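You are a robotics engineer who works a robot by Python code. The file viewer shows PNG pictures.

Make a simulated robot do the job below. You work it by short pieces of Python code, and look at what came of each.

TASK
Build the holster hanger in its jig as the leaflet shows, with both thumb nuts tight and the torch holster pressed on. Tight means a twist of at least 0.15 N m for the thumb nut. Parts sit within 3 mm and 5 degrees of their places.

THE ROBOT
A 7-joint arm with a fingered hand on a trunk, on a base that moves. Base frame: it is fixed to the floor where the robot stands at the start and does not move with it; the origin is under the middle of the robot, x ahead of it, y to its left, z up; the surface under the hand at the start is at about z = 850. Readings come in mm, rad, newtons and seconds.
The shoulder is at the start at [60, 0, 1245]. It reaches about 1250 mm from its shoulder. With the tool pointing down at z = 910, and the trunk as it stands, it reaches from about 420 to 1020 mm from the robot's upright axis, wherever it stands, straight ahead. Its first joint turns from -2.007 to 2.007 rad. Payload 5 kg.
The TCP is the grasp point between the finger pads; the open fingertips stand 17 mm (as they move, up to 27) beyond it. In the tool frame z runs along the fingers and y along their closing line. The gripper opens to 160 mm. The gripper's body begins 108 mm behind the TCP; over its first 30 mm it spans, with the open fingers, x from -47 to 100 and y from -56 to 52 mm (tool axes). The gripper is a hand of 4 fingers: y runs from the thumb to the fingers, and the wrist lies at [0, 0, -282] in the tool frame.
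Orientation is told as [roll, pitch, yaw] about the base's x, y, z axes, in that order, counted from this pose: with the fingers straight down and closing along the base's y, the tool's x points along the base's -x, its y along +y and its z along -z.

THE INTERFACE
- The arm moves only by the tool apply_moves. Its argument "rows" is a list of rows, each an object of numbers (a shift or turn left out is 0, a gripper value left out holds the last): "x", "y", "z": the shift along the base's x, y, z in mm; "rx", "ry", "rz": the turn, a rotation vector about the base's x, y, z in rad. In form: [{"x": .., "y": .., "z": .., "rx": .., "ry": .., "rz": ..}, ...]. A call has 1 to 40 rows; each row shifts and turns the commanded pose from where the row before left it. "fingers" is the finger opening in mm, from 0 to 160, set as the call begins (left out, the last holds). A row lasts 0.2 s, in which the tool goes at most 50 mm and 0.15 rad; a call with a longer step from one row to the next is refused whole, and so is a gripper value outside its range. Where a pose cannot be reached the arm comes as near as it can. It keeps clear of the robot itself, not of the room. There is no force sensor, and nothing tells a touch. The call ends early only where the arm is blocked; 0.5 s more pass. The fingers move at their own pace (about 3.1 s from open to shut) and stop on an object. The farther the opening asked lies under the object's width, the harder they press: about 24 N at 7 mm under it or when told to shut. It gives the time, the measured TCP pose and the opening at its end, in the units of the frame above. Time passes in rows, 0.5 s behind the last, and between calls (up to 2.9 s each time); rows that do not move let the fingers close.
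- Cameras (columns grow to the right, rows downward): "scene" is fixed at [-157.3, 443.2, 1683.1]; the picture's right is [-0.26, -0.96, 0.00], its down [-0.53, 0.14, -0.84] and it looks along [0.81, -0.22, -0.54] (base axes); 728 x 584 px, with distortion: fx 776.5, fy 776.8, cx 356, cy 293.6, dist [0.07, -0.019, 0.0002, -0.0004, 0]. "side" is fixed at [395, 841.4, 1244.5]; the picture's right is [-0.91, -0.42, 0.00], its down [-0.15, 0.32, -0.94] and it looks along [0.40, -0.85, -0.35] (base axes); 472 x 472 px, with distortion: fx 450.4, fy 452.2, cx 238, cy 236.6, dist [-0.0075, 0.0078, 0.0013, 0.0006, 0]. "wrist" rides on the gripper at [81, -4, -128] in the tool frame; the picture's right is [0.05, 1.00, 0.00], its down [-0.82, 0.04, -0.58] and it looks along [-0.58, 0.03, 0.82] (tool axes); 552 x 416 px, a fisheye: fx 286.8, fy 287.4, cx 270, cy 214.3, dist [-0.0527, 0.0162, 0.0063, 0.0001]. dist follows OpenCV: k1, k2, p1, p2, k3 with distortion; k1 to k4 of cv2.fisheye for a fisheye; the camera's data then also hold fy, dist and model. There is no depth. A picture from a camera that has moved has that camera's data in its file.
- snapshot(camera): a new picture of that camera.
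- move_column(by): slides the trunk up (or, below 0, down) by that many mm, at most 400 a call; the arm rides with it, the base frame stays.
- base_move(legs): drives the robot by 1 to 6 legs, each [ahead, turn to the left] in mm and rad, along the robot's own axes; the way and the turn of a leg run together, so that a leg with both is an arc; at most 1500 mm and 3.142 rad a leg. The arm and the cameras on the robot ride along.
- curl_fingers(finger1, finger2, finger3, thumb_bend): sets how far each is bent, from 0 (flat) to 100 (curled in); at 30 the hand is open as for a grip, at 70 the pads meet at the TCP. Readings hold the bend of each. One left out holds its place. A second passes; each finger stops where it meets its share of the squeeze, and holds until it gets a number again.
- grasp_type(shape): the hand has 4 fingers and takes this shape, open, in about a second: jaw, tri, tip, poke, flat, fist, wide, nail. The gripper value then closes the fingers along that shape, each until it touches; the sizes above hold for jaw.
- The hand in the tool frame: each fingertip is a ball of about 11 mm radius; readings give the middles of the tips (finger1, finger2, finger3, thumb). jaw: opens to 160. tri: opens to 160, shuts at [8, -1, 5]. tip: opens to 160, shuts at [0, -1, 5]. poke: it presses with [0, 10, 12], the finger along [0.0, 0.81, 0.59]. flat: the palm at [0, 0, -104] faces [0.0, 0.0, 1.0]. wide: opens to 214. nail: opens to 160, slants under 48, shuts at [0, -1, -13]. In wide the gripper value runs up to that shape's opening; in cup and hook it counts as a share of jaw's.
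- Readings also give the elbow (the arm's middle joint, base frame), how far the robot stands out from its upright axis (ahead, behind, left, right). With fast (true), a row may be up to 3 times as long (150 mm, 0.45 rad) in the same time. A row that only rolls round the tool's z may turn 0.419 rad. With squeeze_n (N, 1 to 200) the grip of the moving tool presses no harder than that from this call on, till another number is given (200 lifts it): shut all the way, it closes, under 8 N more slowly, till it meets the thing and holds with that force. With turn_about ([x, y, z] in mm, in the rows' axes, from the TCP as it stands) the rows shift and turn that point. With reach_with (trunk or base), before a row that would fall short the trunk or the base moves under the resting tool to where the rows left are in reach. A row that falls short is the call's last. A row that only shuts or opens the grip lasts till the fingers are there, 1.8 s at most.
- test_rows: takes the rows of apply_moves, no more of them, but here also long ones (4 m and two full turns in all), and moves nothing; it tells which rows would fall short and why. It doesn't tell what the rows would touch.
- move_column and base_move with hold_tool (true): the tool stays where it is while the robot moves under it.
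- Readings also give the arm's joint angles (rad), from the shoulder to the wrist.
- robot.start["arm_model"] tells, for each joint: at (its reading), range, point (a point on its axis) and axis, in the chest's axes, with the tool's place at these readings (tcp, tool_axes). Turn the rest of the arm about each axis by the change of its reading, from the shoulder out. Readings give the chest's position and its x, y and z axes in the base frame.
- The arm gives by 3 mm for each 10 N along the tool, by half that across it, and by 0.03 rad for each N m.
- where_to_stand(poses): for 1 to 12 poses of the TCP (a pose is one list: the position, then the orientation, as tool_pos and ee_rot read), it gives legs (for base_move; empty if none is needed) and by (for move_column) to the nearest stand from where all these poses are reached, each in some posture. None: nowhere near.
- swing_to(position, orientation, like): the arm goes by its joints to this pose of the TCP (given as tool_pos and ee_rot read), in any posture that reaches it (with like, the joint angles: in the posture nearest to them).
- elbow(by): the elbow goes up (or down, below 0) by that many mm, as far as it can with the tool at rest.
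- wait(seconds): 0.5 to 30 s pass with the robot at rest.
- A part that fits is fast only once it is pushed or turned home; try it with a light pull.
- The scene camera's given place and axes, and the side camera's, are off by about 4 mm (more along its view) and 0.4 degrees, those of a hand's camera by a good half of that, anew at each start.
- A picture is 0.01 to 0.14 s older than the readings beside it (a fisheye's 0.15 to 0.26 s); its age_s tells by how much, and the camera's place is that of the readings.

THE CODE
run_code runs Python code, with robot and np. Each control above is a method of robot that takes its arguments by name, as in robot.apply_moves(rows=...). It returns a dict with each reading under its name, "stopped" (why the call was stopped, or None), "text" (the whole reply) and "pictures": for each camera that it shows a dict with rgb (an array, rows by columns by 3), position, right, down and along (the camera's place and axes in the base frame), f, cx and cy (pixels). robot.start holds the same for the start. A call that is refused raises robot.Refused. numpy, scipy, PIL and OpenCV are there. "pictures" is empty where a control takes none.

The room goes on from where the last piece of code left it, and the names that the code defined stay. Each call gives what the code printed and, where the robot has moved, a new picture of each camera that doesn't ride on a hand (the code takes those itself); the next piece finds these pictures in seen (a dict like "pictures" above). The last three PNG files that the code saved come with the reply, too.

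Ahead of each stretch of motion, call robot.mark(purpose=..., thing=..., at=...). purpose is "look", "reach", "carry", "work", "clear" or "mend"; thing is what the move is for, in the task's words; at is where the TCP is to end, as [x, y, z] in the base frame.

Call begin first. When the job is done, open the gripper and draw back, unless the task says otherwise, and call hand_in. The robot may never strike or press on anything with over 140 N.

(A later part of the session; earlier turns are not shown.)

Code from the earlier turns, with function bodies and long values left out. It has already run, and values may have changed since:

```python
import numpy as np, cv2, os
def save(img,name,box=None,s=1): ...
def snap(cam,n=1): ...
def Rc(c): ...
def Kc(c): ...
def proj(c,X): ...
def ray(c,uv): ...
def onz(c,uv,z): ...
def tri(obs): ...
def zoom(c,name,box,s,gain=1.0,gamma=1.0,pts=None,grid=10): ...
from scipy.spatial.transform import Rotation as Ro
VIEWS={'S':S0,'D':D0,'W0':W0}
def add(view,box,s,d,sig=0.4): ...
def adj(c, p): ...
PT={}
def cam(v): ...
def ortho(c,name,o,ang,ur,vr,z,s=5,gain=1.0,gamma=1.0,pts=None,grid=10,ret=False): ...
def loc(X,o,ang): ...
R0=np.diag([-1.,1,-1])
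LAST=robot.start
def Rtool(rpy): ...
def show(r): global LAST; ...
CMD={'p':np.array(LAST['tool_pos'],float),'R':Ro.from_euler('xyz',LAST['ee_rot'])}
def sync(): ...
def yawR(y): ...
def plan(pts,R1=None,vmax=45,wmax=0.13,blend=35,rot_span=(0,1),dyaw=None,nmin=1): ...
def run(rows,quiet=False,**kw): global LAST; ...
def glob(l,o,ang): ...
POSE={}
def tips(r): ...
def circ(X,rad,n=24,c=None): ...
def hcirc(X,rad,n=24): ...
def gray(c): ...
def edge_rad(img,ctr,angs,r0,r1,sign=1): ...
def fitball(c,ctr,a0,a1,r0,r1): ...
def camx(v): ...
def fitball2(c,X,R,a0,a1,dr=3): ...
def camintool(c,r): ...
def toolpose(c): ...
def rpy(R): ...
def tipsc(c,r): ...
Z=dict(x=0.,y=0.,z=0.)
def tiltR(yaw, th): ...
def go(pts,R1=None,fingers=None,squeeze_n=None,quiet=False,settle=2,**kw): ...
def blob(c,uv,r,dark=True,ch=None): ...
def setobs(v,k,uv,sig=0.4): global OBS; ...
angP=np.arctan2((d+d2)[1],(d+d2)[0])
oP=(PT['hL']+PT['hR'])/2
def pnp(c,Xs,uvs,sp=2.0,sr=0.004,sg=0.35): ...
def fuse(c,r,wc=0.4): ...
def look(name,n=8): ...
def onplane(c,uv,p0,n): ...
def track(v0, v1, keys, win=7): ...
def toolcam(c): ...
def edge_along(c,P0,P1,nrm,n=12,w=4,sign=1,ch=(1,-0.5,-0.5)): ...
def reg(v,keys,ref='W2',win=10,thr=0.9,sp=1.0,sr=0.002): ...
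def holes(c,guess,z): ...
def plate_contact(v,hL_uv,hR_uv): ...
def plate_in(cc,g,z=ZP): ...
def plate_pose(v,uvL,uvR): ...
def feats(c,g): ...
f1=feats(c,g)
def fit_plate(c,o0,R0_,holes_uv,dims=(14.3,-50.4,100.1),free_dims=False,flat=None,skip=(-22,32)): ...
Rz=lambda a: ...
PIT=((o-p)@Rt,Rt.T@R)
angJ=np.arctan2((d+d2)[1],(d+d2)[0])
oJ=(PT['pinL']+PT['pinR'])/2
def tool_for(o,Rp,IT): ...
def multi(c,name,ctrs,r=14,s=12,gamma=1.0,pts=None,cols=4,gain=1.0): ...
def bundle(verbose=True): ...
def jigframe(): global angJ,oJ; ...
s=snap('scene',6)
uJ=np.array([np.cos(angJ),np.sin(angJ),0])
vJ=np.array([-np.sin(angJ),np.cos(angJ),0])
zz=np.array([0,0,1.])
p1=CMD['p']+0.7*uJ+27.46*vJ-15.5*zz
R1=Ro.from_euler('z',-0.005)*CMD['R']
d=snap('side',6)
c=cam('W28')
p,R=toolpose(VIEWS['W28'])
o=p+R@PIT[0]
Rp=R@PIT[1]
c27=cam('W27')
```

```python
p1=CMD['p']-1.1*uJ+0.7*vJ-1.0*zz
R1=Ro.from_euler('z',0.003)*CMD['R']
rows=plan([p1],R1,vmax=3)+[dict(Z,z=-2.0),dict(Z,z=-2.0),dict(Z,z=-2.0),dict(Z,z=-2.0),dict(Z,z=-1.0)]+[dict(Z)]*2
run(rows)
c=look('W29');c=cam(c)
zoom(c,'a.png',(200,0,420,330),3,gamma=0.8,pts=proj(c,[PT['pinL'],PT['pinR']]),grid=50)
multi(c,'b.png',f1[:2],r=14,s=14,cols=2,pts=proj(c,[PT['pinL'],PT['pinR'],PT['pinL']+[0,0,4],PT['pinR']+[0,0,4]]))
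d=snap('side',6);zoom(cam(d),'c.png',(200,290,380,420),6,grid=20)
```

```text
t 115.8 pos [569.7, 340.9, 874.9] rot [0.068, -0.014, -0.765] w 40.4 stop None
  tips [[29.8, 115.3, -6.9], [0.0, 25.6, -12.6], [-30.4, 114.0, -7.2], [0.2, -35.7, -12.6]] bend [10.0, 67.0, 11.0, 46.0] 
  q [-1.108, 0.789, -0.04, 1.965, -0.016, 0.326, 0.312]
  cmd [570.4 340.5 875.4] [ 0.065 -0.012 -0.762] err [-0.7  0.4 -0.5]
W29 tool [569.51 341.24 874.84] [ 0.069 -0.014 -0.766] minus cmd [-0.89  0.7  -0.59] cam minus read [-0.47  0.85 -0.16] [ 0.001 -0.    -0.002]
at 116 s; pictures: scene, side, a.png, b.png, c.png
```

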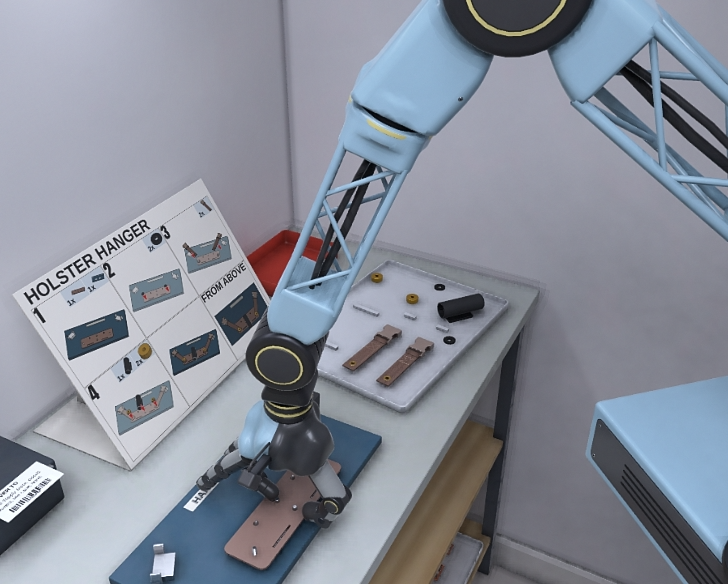

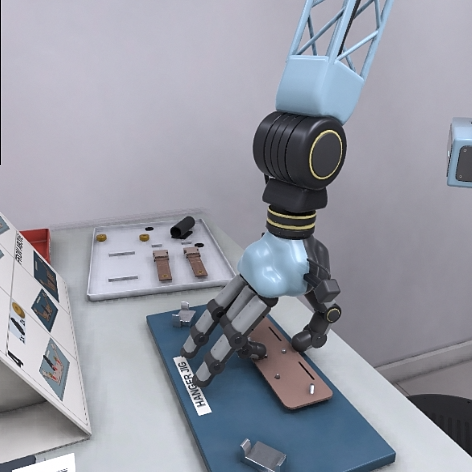

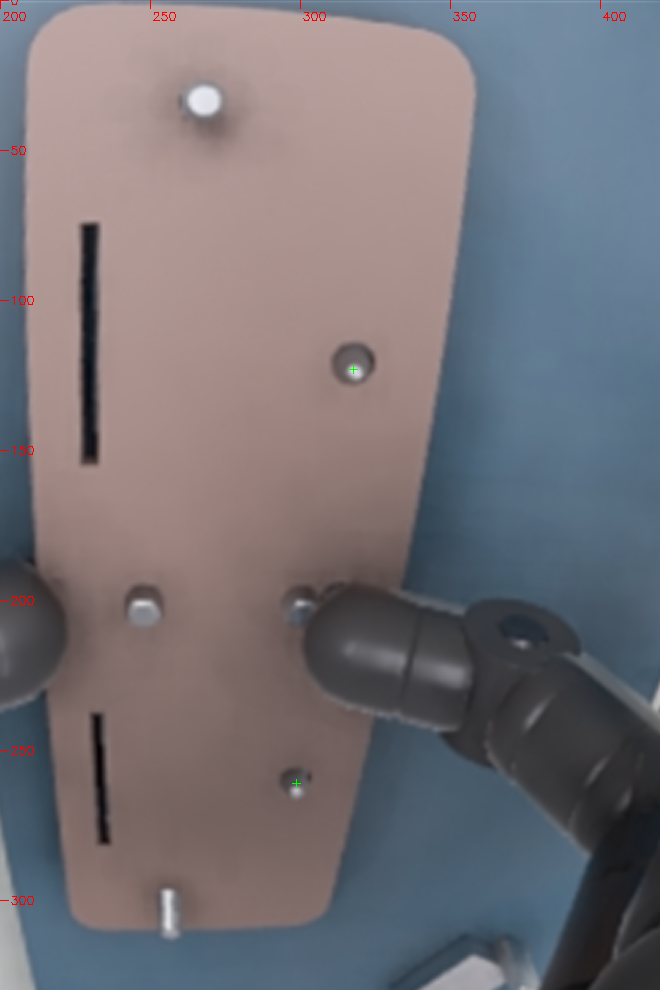

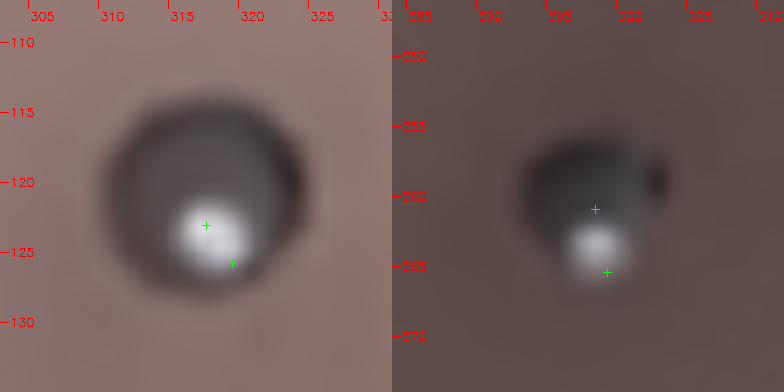

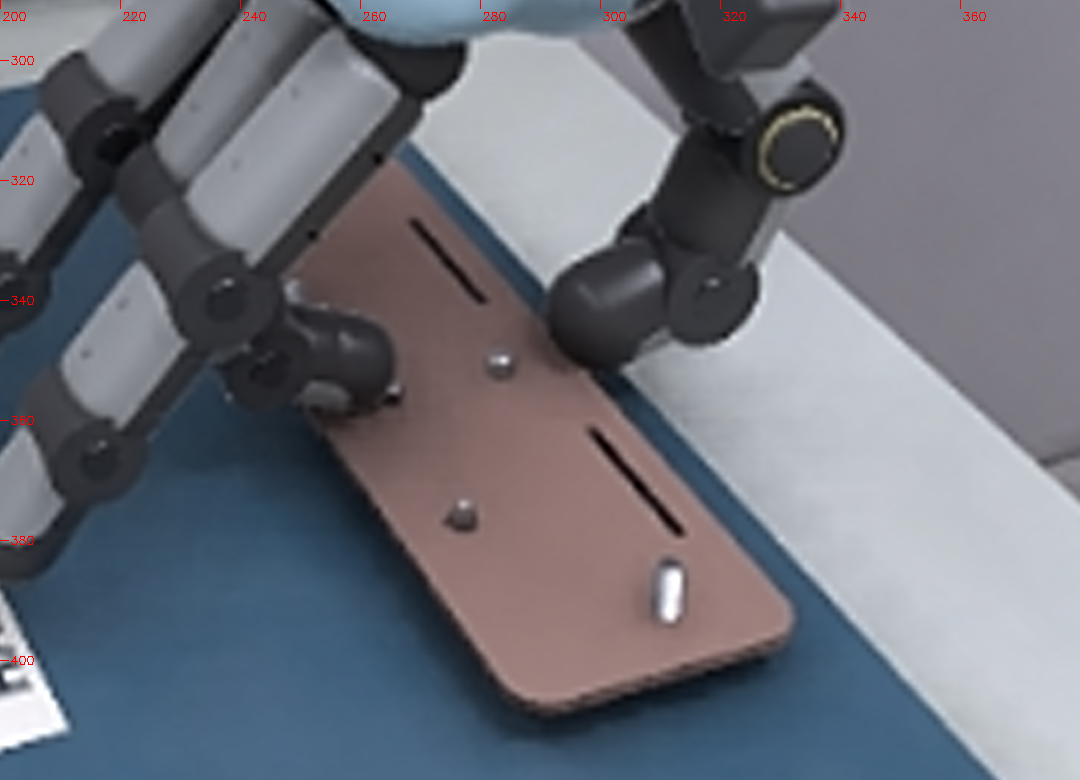

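```python
for k in VIEWS:
    if k[0]=='W':
        p,R=toolpose(VIEWS[k]);print(k,loc(p,oP,angP).round(0),rpy(R).round(2))
for k in ['w1','w2','n1','n2','e1','e2']: print(k,loc(PT[k],oP,angP).round(1))
s=cam(snap('scene',10));d=cam(snap('side',10))
ortho(s,'a.png',oP,angP,(-150,260),(-250,70),856,s=2.5,grid=20)
ortho(cam('W3'),'b.png',oP,angP,(-150,260),(-250,70),856,s=2.5,grid=20)
```

```text
W0 [ -51. -305. 1094.] [ 0. -0. -0.]
W1 [  1. -19. 949.] [-0.   -0.   -0.88]
W2 [ -0. -18. 897.] [ 0.03  0.   -0.89]
W3 [  1. -17. 875.] [ 0.03 -0.   -0.89]
W4 [ -0. -17. 908.] [ 0.03 -0.   -0.88]
W5 [ -0.  -3. 871.] [ 0.03  0.   -0.88]
W6 [ -0.  -4. 873.] [ 0.03 -0.   -0.88]
W7 [  0.  -3. 897.] [ 0.03  0.   -0.88]
W8 [ -1.  -5. 914.] [ 0.03  0.   -0.88]
W9 [  1.  17. 893.] [ 0.14 -0.   -0.87]
W10 [  0.  16. 883.] [ 0.14  0.   -0.87]
W11 [  0.  16. 882.] [ 0.13  0.   -0.87]
W12 [ -0.  16. 881.] [ 0.14  0.   -0.87]
W13 [ -0.  16. 882.] [ 0.14  0.   -0.87]
W14 [ -0.  15. 910.] [ 0.14  0.   -0.87]
W15 [  1.  -9. 916.] [ 0.   -0.   -0.95]
W16 [  1.  -4. 877.] [ 0.   -0.   -0.96]
W17 [  2.  -4. 867.] [ 0.03 -0.   -0.96]
W18 [  1.  -5. 872.] [-0.    0.   -0.96]
W19 [ -1. -13. 865.] [ 0.    0.   -0.96]
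W20 [ -2. -13. 864.] [-0.    0.   -0.96]
W21 [ -1. -13. 886.] [ 0.    0.   -0.96]
W22 [ -1. -12. 892.] [-0.    0.   -0.96]
W23 [ -0. -12. 868.] [ 0.03  0.   -0.94]
W24 [  1. -13. 862.] [ 0.02  0.   -0.94]
W25 [  1. -11. 874.] [ 0.01  0.   -0.94]
W26 [  1. -11. 874.] [ 0.01  0.   -0.94]
W27 [-401. -244.  901.] [ 0.07 -0.01 -0.76]
W28 [-404. -218.  884.] [ 0.07 -0.01 -0.77]
W29 [-405. -217.  875.] [ 0.07 -0.01 -0.77]
w1 [  74.2 -194.1  855.3]
w2 [219.  -89.8 855.3]
n1 [142.8 -72.3 866.3]
n2 [168.   27.5 866.3]
e1 [-89.7 -97.7 863.5]
e2 [ -89.6 -167.6  863.5]
at 116 s; pictures: a.png, b.png
```

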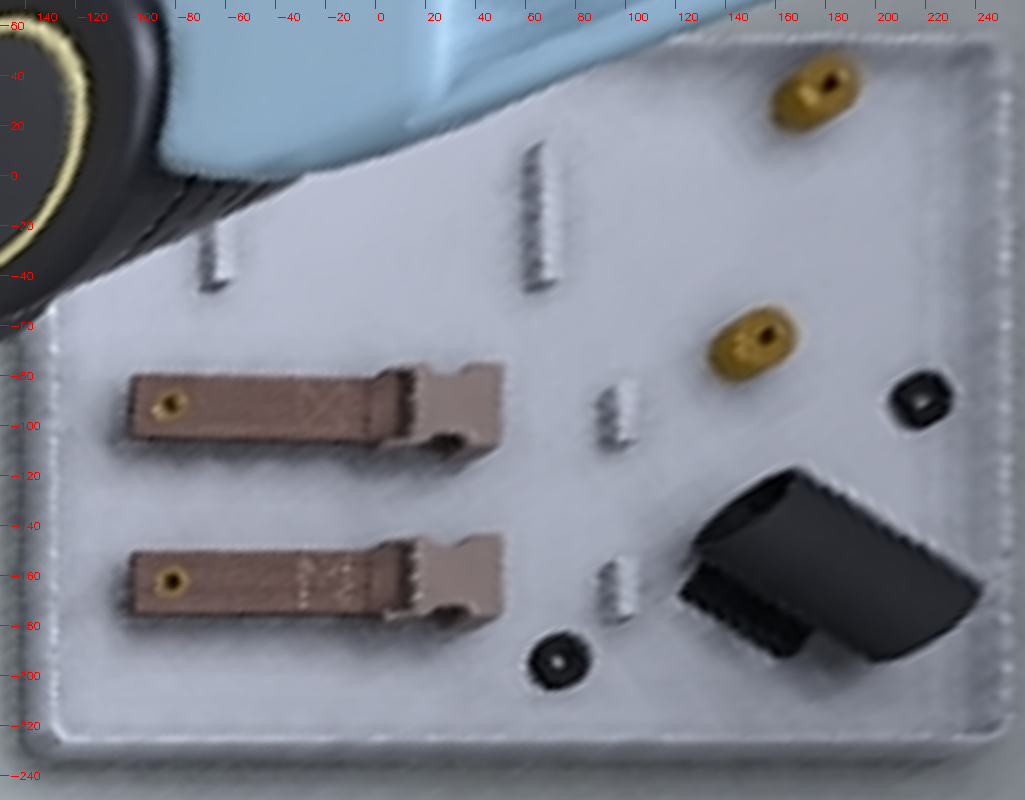

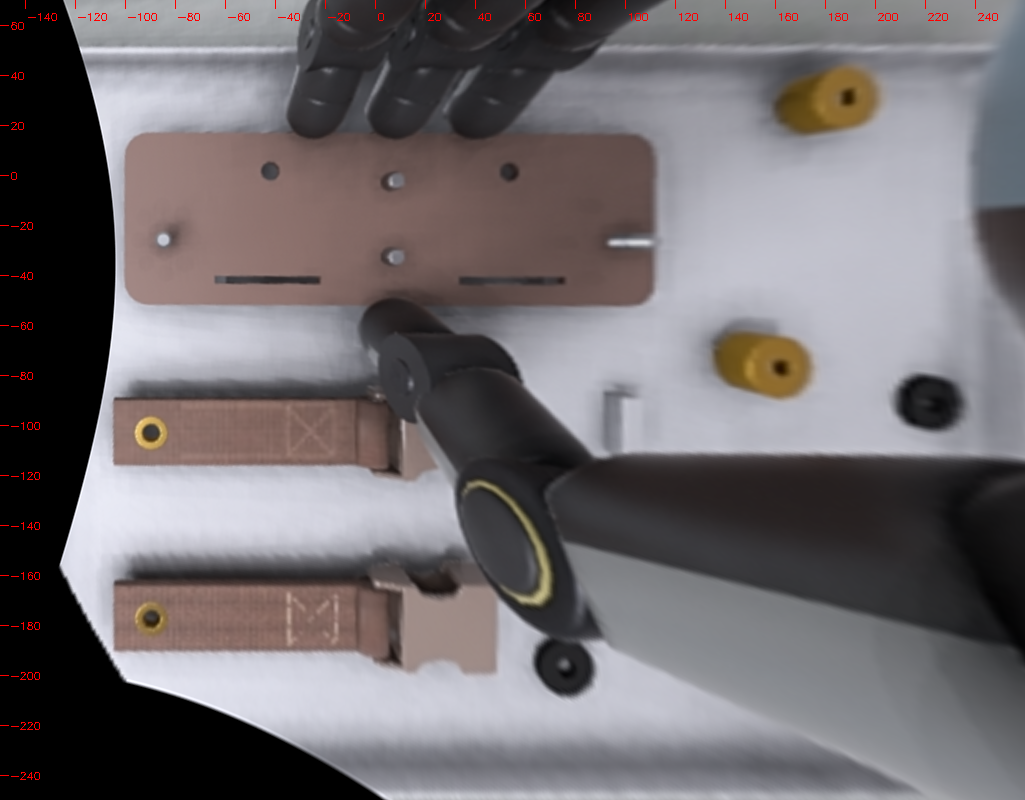

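```python
c=cam('W29');p,R=toolpose(VIEWS['W29'])
T=np.array(LAST['fingertips']);TW=p+T@R.T
zoom(d,'a.png',(230,290,350,370),8,gamma=0.6,pts=proj(d,TW),grid=10)
zoom(s,'b.png',(230,440,370,540),7,gamma=0.6,pts=proj(s,TW),grid=10)
zoom(c,'c.png',(40,130,440,300),2.8,gamma=0.6,pts=proj(c,TW),grid=20)
VIEWS['S29']=snap('scene',10);VIEWS['D29']=snap('side',10)
```

```text
at 116 s; pictures: a.png, b.png, c.png
```

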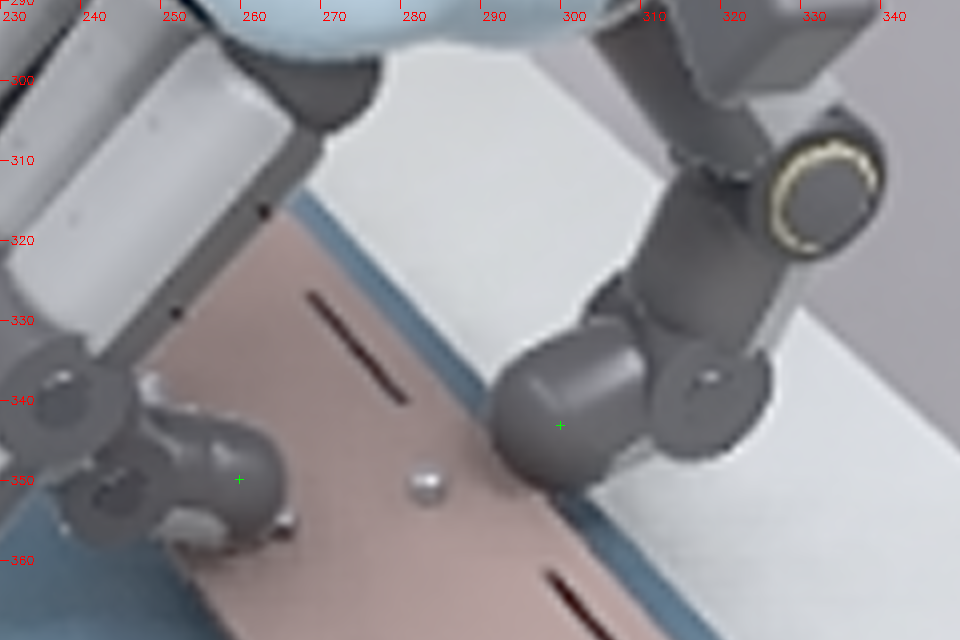

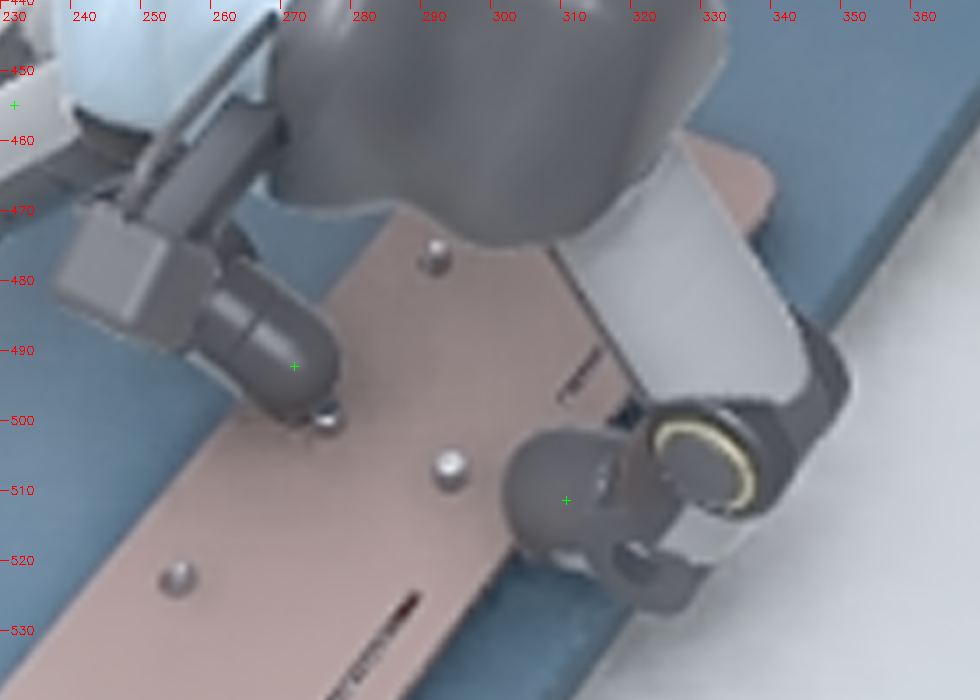

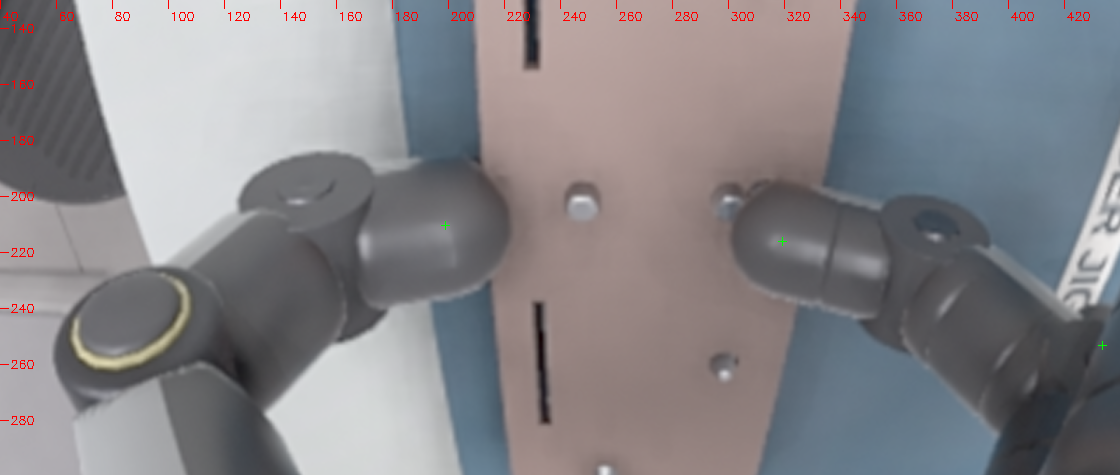

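```python
def intool(X): return (X-p)@R
for nm,o in [('thumb IP',[(c,(149.5,198)),(d,(318.7,339.8)),(s,(322.5,521.5))]),('thumb MP',[(c,(87,243)),(d,(332.7,314.3)),(s,(330.5,506.5))]),('f2 DIP',[(c,(374,210.5)),(d,(245.3,351.3))])]:
    X,e=tri(o);print(nm,intool(X).round(1),e)
print(T)
# earlier nail poses
for k in ['W15','W16','W17','W18','W19','W20','W21','W22','W23','W24','W25','W26']:
    print(k,POSE[k]['grip_width'],POSE[k]['fingertips'])
```

```text
thumb IP [ 10.4 -59.2 -19.4] [array([-0.45,  0.95]), array([0.21, 0.56]), array([-0.13, -0.4 ])]
thumb MP [ 14.9 -72.2 -60.4] [array([-0.23,  2.08]), array([0.08, 0.38]), array([-0.14,  0.15])]
f2 DIP [  9.8  51.1 -20.8] [array([0.59, 1.5 ]), array([0.33, 0.54])]
[[ 29.8 115.3  -6.9]
 [  0.   25.6 -12.6]
 [-30.4 114.   -7.2]
 [  0.2 -35.7 -12.6]]
W15 42.8 [[29.7, 118.6, -9.4], [0.1, 32.2, -11.8], [-29.9, 124.4, -15.1], [-0.2, -34.7, -13.8]]
W16 42.8 [[29.7, 118.6, -9.4], [0.1, 32.2, -11.8], [-29.9, 124.4, -15.1], [-0.2, -34.7, -13.8]]
W17 1.0 [[29.8, 94.7, 4.8], [-0.5, 6.1, -13.9], [-30.2, 127.5, -17.1], [-0.1, -14.4, -14.8]]
W18 41.8 [[29.4, 123.7, -15.1], [-0.2, 31.2, -11.9], [-30.1, 122.3, -11.9], [-0.1, -33.8, -14.6]]
W19 29.3 [[30.0, 123.7, -12.6], [0.4, 27.8, -11.2], [-30.5, 125.2, -14.7], [-0.4, -28.1, -14.4]]
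W20 26.5 [[30.4, 107.7, -1.3], [-0.7, 24.1, -11.1], [-29.6, 107.6, -2.5], [-1.0, -26.1, -13.9]]
W21 15.9 [[30.5, 120.6, -10.7], [-0.2, 16.9, -12.0], [-30.2, 120.0, -11.4], [-0.1, -22.0, -13.8]]
W22 56.6 [[30.1, 124.4, -15.0], [0.8, 39.0, -3.4], [-30.1, 124.6, -14.4], [0.1, -41.5, -7.4]]
W23 61.5 [[30.1, 124.4, -15.0], [-0.8, 41.8, -2.1], [-30.1, 124.6, -14.4], [-0.6, -43.9, -3.0]]
W24 40.8 [[30.7, 112.7, -6.2], [0.0, 25.6, -12.6], [-30.3, 113.9, -5.9], [0.2, -35.7, -12.6]]
W25 40.4 [[29.8, 115.3, -6.9], [0.0, 25.6, -12.6], [-30.4, 114.0, -7.2], [0.2, -35.7, -12.6]]
W26 40.4 [[29.8, 115.3, -6.9], [0.0, 25.6, -12.6], [-30.4, 114.0, -7.2], [0.2, -35.7, -12.6]]
at 116 s; pictures: none, as the robot has not moved
```

```python
p1=CMD['p']-5*vJ+40*zz
robot.mark(purpose='clear',thing='hanger plate',at=list(map(float,p1)))
def row(d,rv=(0,0,0)): return dict(x=float(d[0]),y=float(d[1]),z=float(d[2]),rx=float(rv[0]),ry=float(rv[1]),rz=float(rv[2]))
rows=[dict(Z),dict(Z),row(-2*vJ+0.5*zz),row(-2.5*vJ+1*zz),row(-0.5*vJ+4*zz),row(12*zz),row(22.5*zz)]
run(rows,fingers=48)
c=cam(look('W30'))
zoom(c,'a.png',(0,0,552,416),2,gamma=0.8,pts=proj(c,[PT['pinL'],PT['pinR']]),grid=50)
d=snap('side',6);zoom(cam(d),'c.png',(200,290,380,420),6,grid=20)
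```

```text
t 118.7 pos [566.0, 336.9, 915.1] rot [0.071, -0.015, -0.766] w 48.8 stop None
  tips [[30.0, 123.1, -13.1], [-1.0, 34.9, -11.1], [-30.0, 123.8, -15.4], [-0.1, -36.6, -14.8]] bend [2.0, 62.0, 2.0, 45.0] 
  q [-1.112, 0.712, -0.042, 1.993, -0.017, 0.374, 0.312]
  cmd [567.  336.9 915.4] [ 0.065 -0.012 -0.762] err [-1.   0.  -0.3]
W30 tool [566.18 336.91 915.21] [ 0.071 -0.014 -0.766] minus cmd [-0.79  0.02 -0.22] cam minus read [0.46 0.03 0.27] [-0.     0.002  0.001]
at 119 s; pictures: scene, side, a.png, c.png
```

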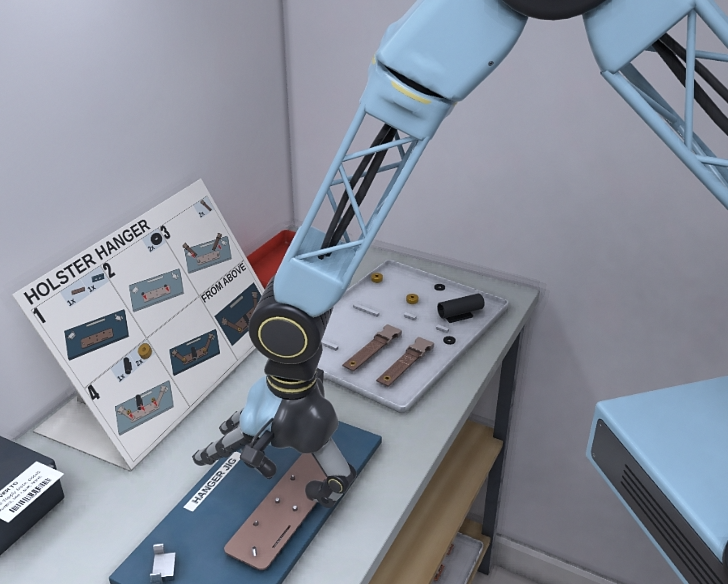

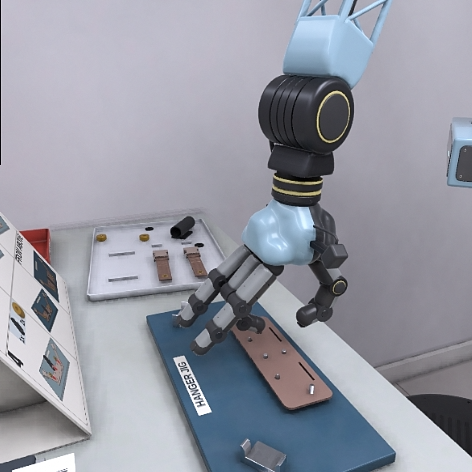

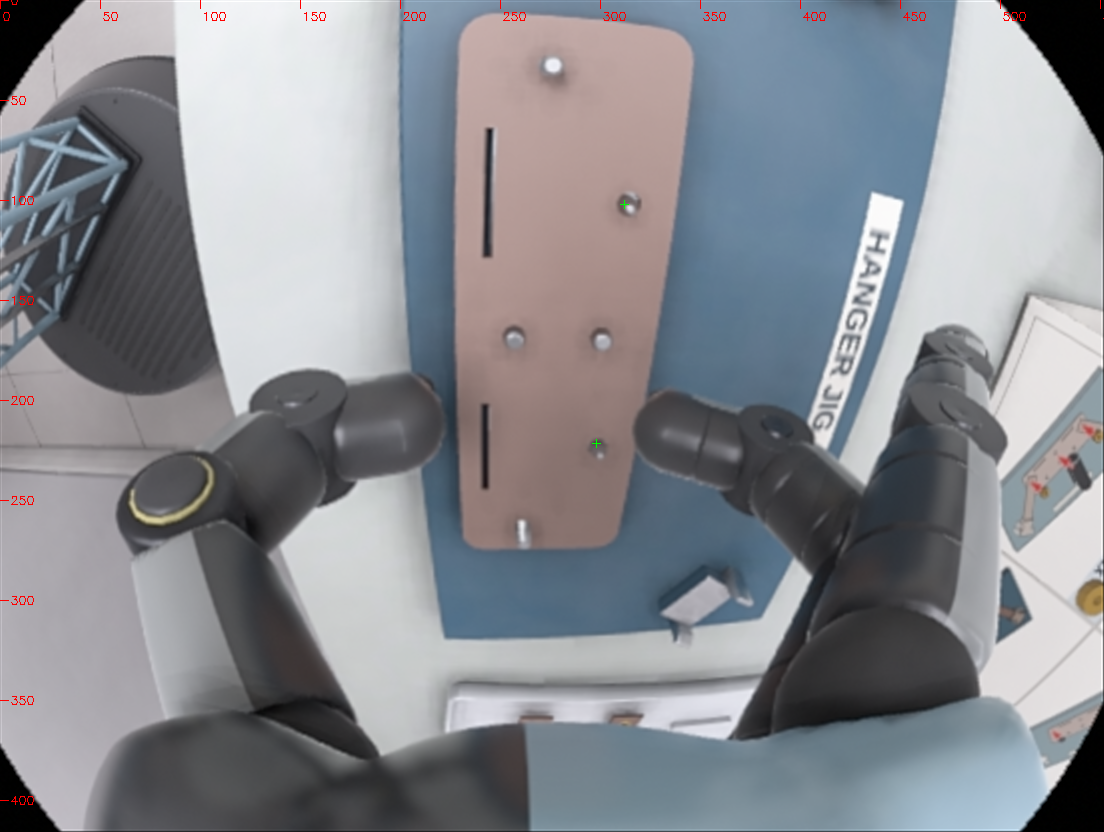

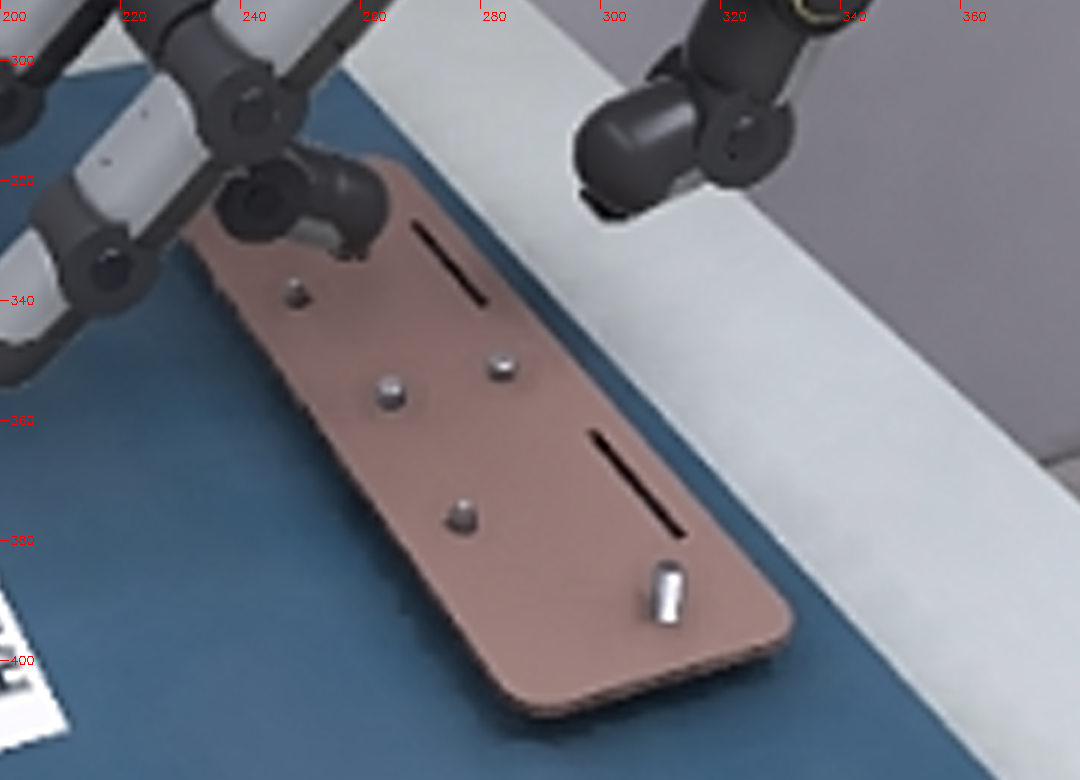

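```python
c=cam(look('W30'))
pts3=[glob((a,b,z),oJ,angJ) for a,b,z in [(-85,-26,876.4),(-85,-26,889),(85,-26,876.4),(85,-26,889),(0,-4,881),(0,-32,881),(-45,0,880.3),(45,0,880.3)]]
pp=proj(c,pts3)
multi(c,'a.png',pp[[0,2,4,5,6,7]],r=14,s=12,cols=3,pts=pp)
VIEWS['D30']=snap('side',10);VIEWS['S30']=snap('scene',10)
d=cam('D30');pp=proj(d,pts3);multi(d,'b.png',pp[[0,2,4,5,6,7]],r=14,s=12,cols=3,pts=pp)
s=cam('S30');pp=proj(s,pts3);multi(s,'c.png',pp[[0,2,4,5,6,7]],r=14,s=12,cols=3,pts=pp)
yw=angP+np.radians(194-90)
w1=PT['w1'].copy()
rows=plan([CMD['p']+[40,-40,25],w1+[-30,30,80],w1+[0,0,45]],yawR(yw))
print(len(rows),yw);print(robot.test_rows(rows=rows)['text'])
```

```text
W30 tool [566.18 336.91 915.21] [ 0.071 -0.014 -0.766] minus cmd [-0.79  0.02 -0.22] cam minus read [0.46 0.03 0.27] [-0.     0.002  0.001]
16 0.9310387899209556
every row is in reach
fingertips at the last pose, as now bent (base frame): [[774.0, 35.0, 914.0], [863.0, 7.0, 913.0], [809.0, 84.0, 916.0], [920.0, -35.0, 914.0]]
at 119 s; pictures: scene, side, a.png, b.png, c.png
```

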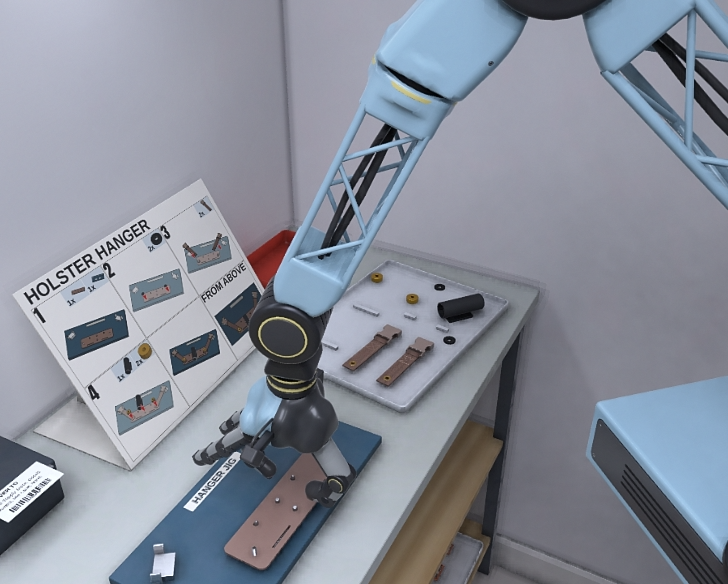

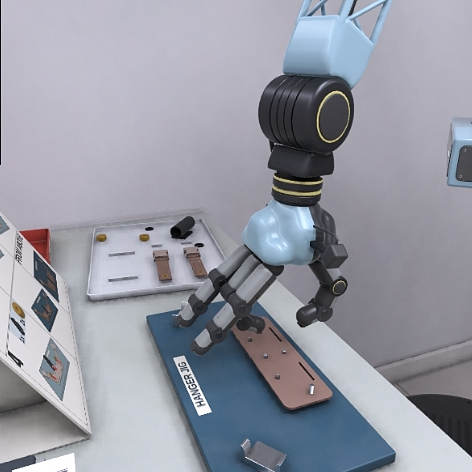

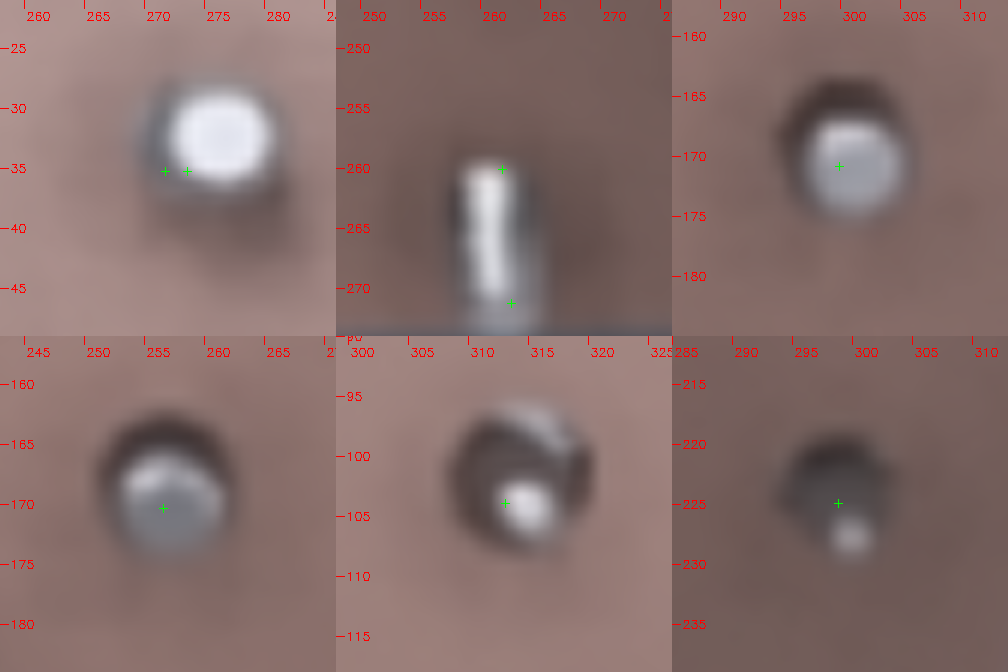

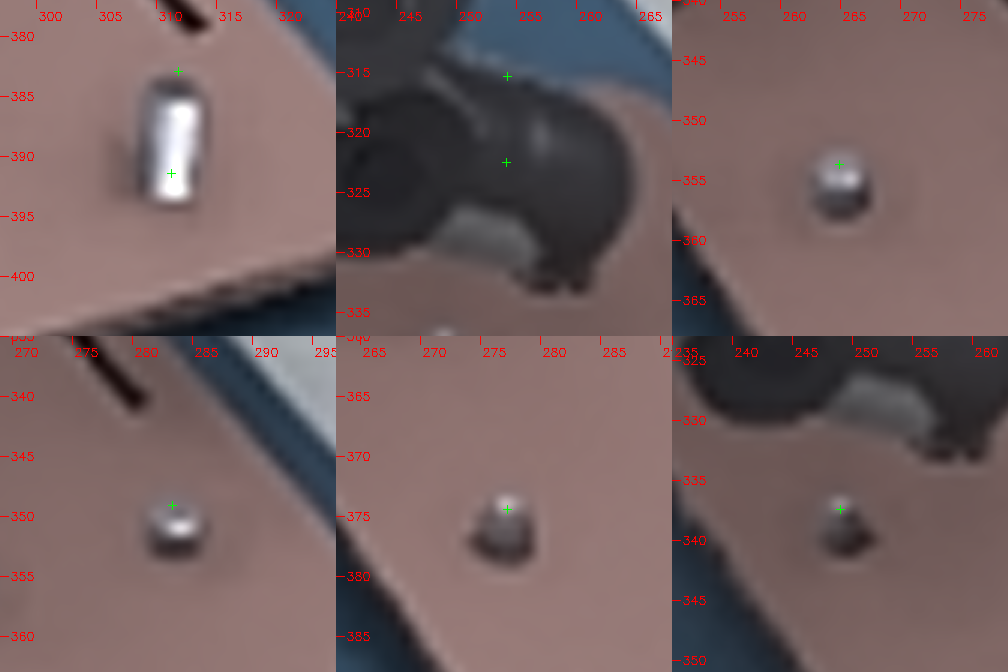

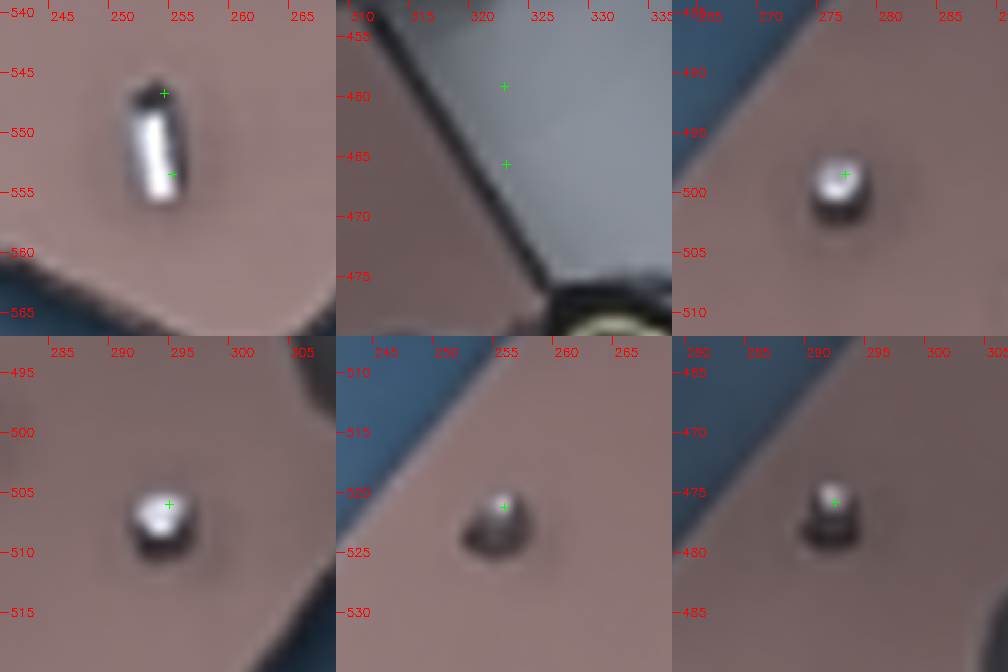

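```python
robot.mark(purpose='reach',thing='washer',at=[float(w1[0]),float(w1[1]),855.0])
go([CMD['p']+[40,-40,25],w1+[-30,30,80],w1+[0,0,40]],yawR(yw),fingers=22,settle=3)
c=cam(look('W31'))
zoom(c,'a.png',(0,0,552,416),2,gamma=0.8,pts=proj(c,[w1]),grid=50)
ortho(c,'b.png',oP,angP,(-60,240),(-250,-60),856,s=3.5,grid=20)
```

```text
t 122.7 pos [888.6, -15.3, 895.9] rot [0.001, -0.002, 0.933] w 21.7 stop None
  tips [[30.5, 124.8, -15.2], [0.0, 20.6, -12.6], [-29.7, 125.1, -15.0], [0.1, -23.8, -14.1]] bend [1.0, 70.0, 1.0, 55.0] 
  q [0.068, 0.85, 0.45, 1.866, -0.641, 0.574, -1.682]
  cmd [891.3 -14.8 895.3] [0.    0.    0.931] err [-2.7 -0.5  0.6]
W31 tool [888.84 -14.93 896.13] [ 0.001 -0.002  0.934] minus cmd [-2.47 -0.17  0.81] cam minus read [0.6  0.93 0.58] [-0.    -0.     0.002]
at 123 s; pictures: scene, side, a.png, b.png
```

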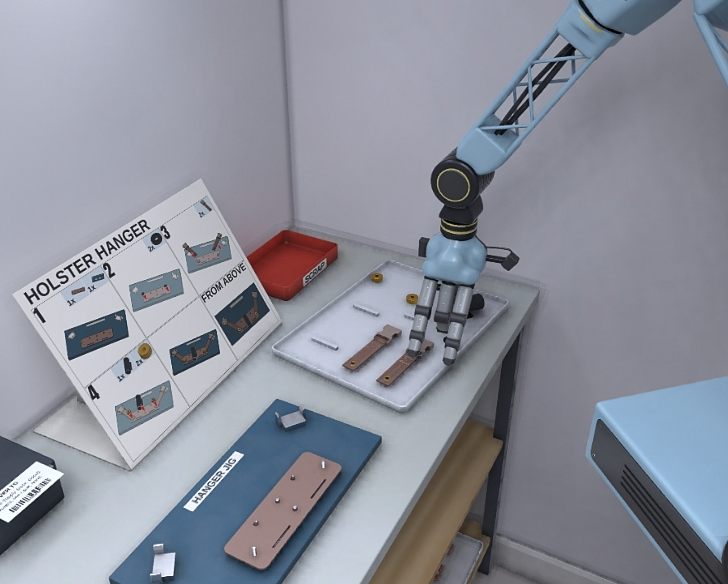

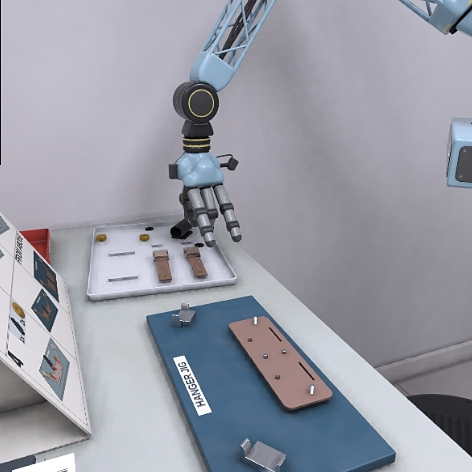

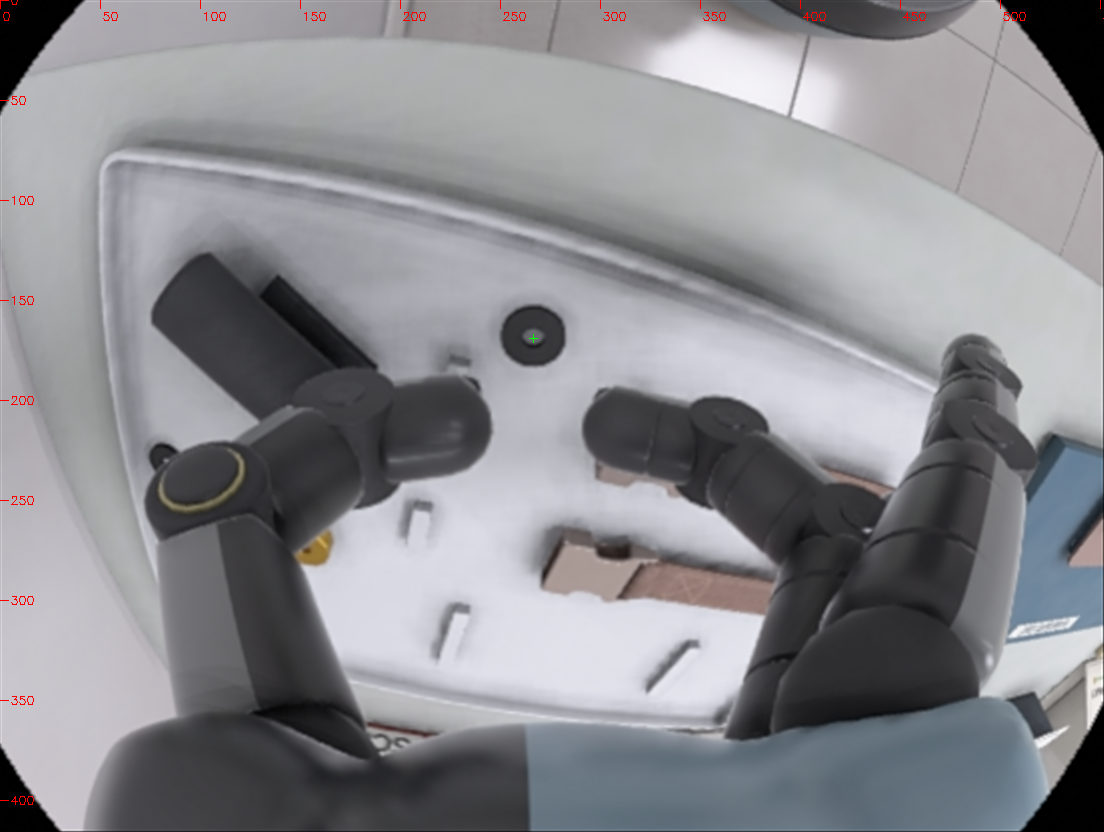

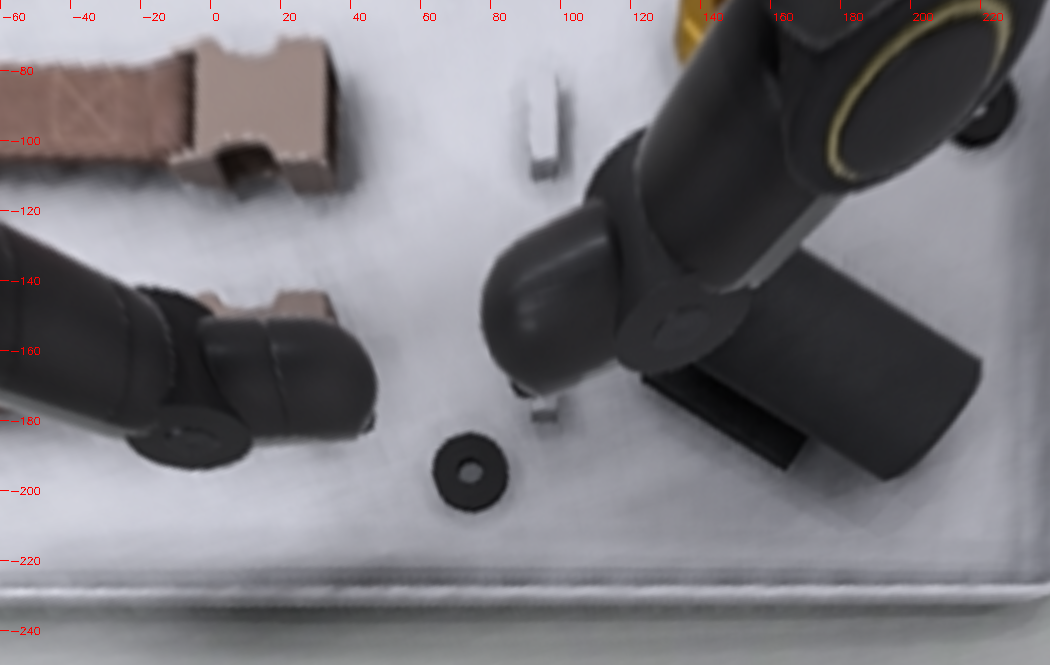

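```python
zoom(c,'a.png',(215,140,315,215),10,gamma=0.6,pts=proj(c,np.r_[hcirc(w1*[1,1,0]+[0,0,857],11,16),hcirc(w1*[1,1,0]+[0,0,857],3.2,8)]),grid=10)
ortho(c,'b.png',oP,angP,(50,110),(-235,-165),857,s=12,grid=10,gamma=0.6)
r=robot.snapshot(camera='wrist');print(r['text'][:1500])
```

```text
taken
at 123 s; pictures: a.png, b.png
```

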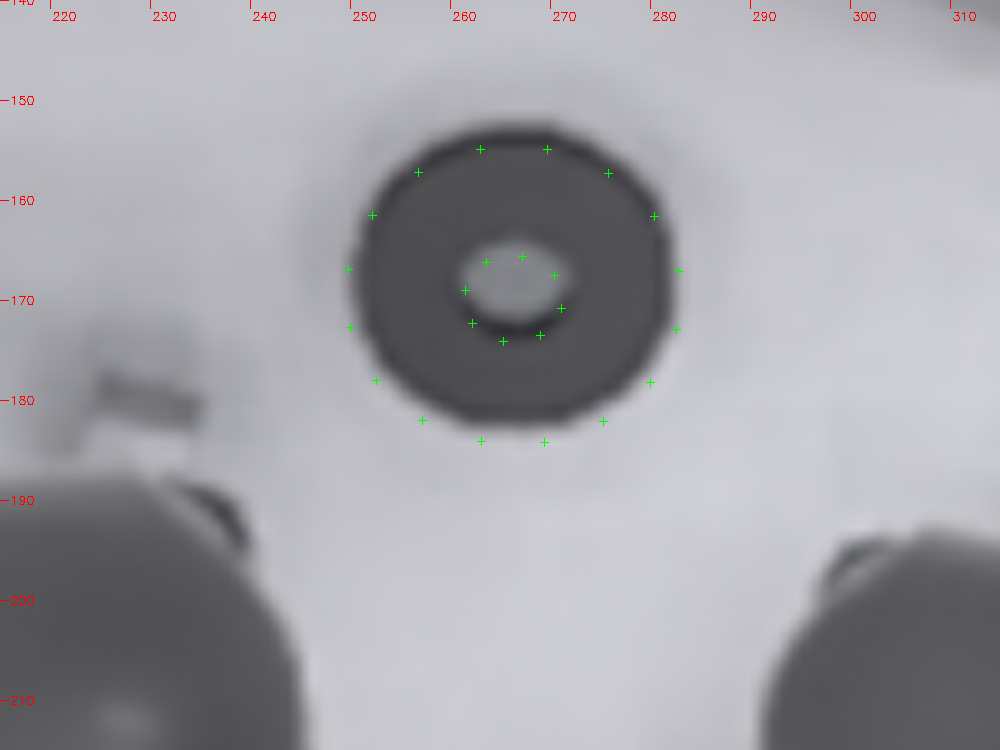

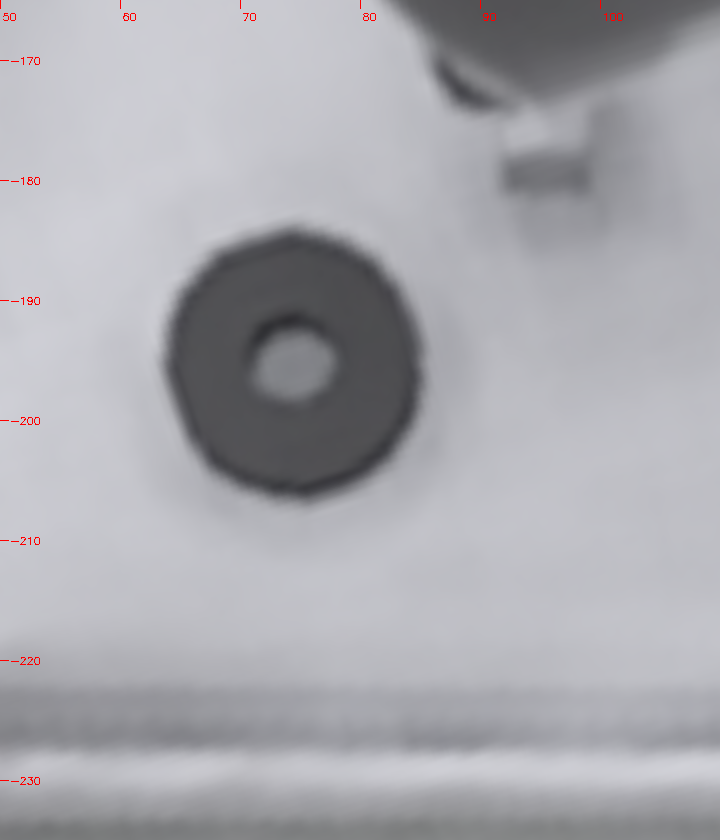

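```python
def Rt(Rc_=None): return (CMD['R'] if Rc_ is None else Rc_).as_matrix()@R0
print(R0)
p,R=toolpose(VIEWS['W31']);err=p-CMD['p']
w1=glob((74.3,-194.7,854.8),oP,angP)
tgt=w1-Rt()@np.array([-1.0,-2.5,0]);tgt[2]=854.3
p1=tgt-err;print(p1)
rows=plan([p1+[0,0,14],p1+[0,0,4]],vmax=14,blend=10)+[row(-2*zz),row(-2*zz),dict(Z),dict(Z)]
run(rows)
c=cam(look('W32'))
zoom(c,'a.png',(0,0,552,416),2,gamma=0.8,pts=proj(c,[w1]),grid=50)
zoom(c,'b.png',(215,160,315,235),10,gamma=0.6,grid=10)
```

```text
[[-1.  0.  0.]
 [ 0.  1.  0.]
 [ 0.  0. -1.]]
[890.806 -14.371 853.492]
t 124.5 pos [890.4, -13.9, 854.9] rot [-0.003, -0.003, 0.93] w 21.8 stop None
  tips [[30.5, 124.8, -15.2], [0.0, 20.6, -12.6], [-29.7, 125.1, -15.0], [0.1, -23.8, -14.1]] bend [1.0, 70.0, 1.0, 55.0] 
  q [0.031, 0.913, 0.403, 1.85, -0.677, 0.517, -1.649]
  cmd [890.8 -14.4 853.5] [0.    0.    0.931] err [-0.4  0.5  1.4]
W32 tool [890.24 -14.1  855.03] [-0.002 -0.003  0.932] minus cmd [-0.56  0.27  1.54] cam minus read [-0.4  -0.5   0.32] [0.002 0.    0.003]
at 125 s; pictures: scene, side, a.png, b.png
```

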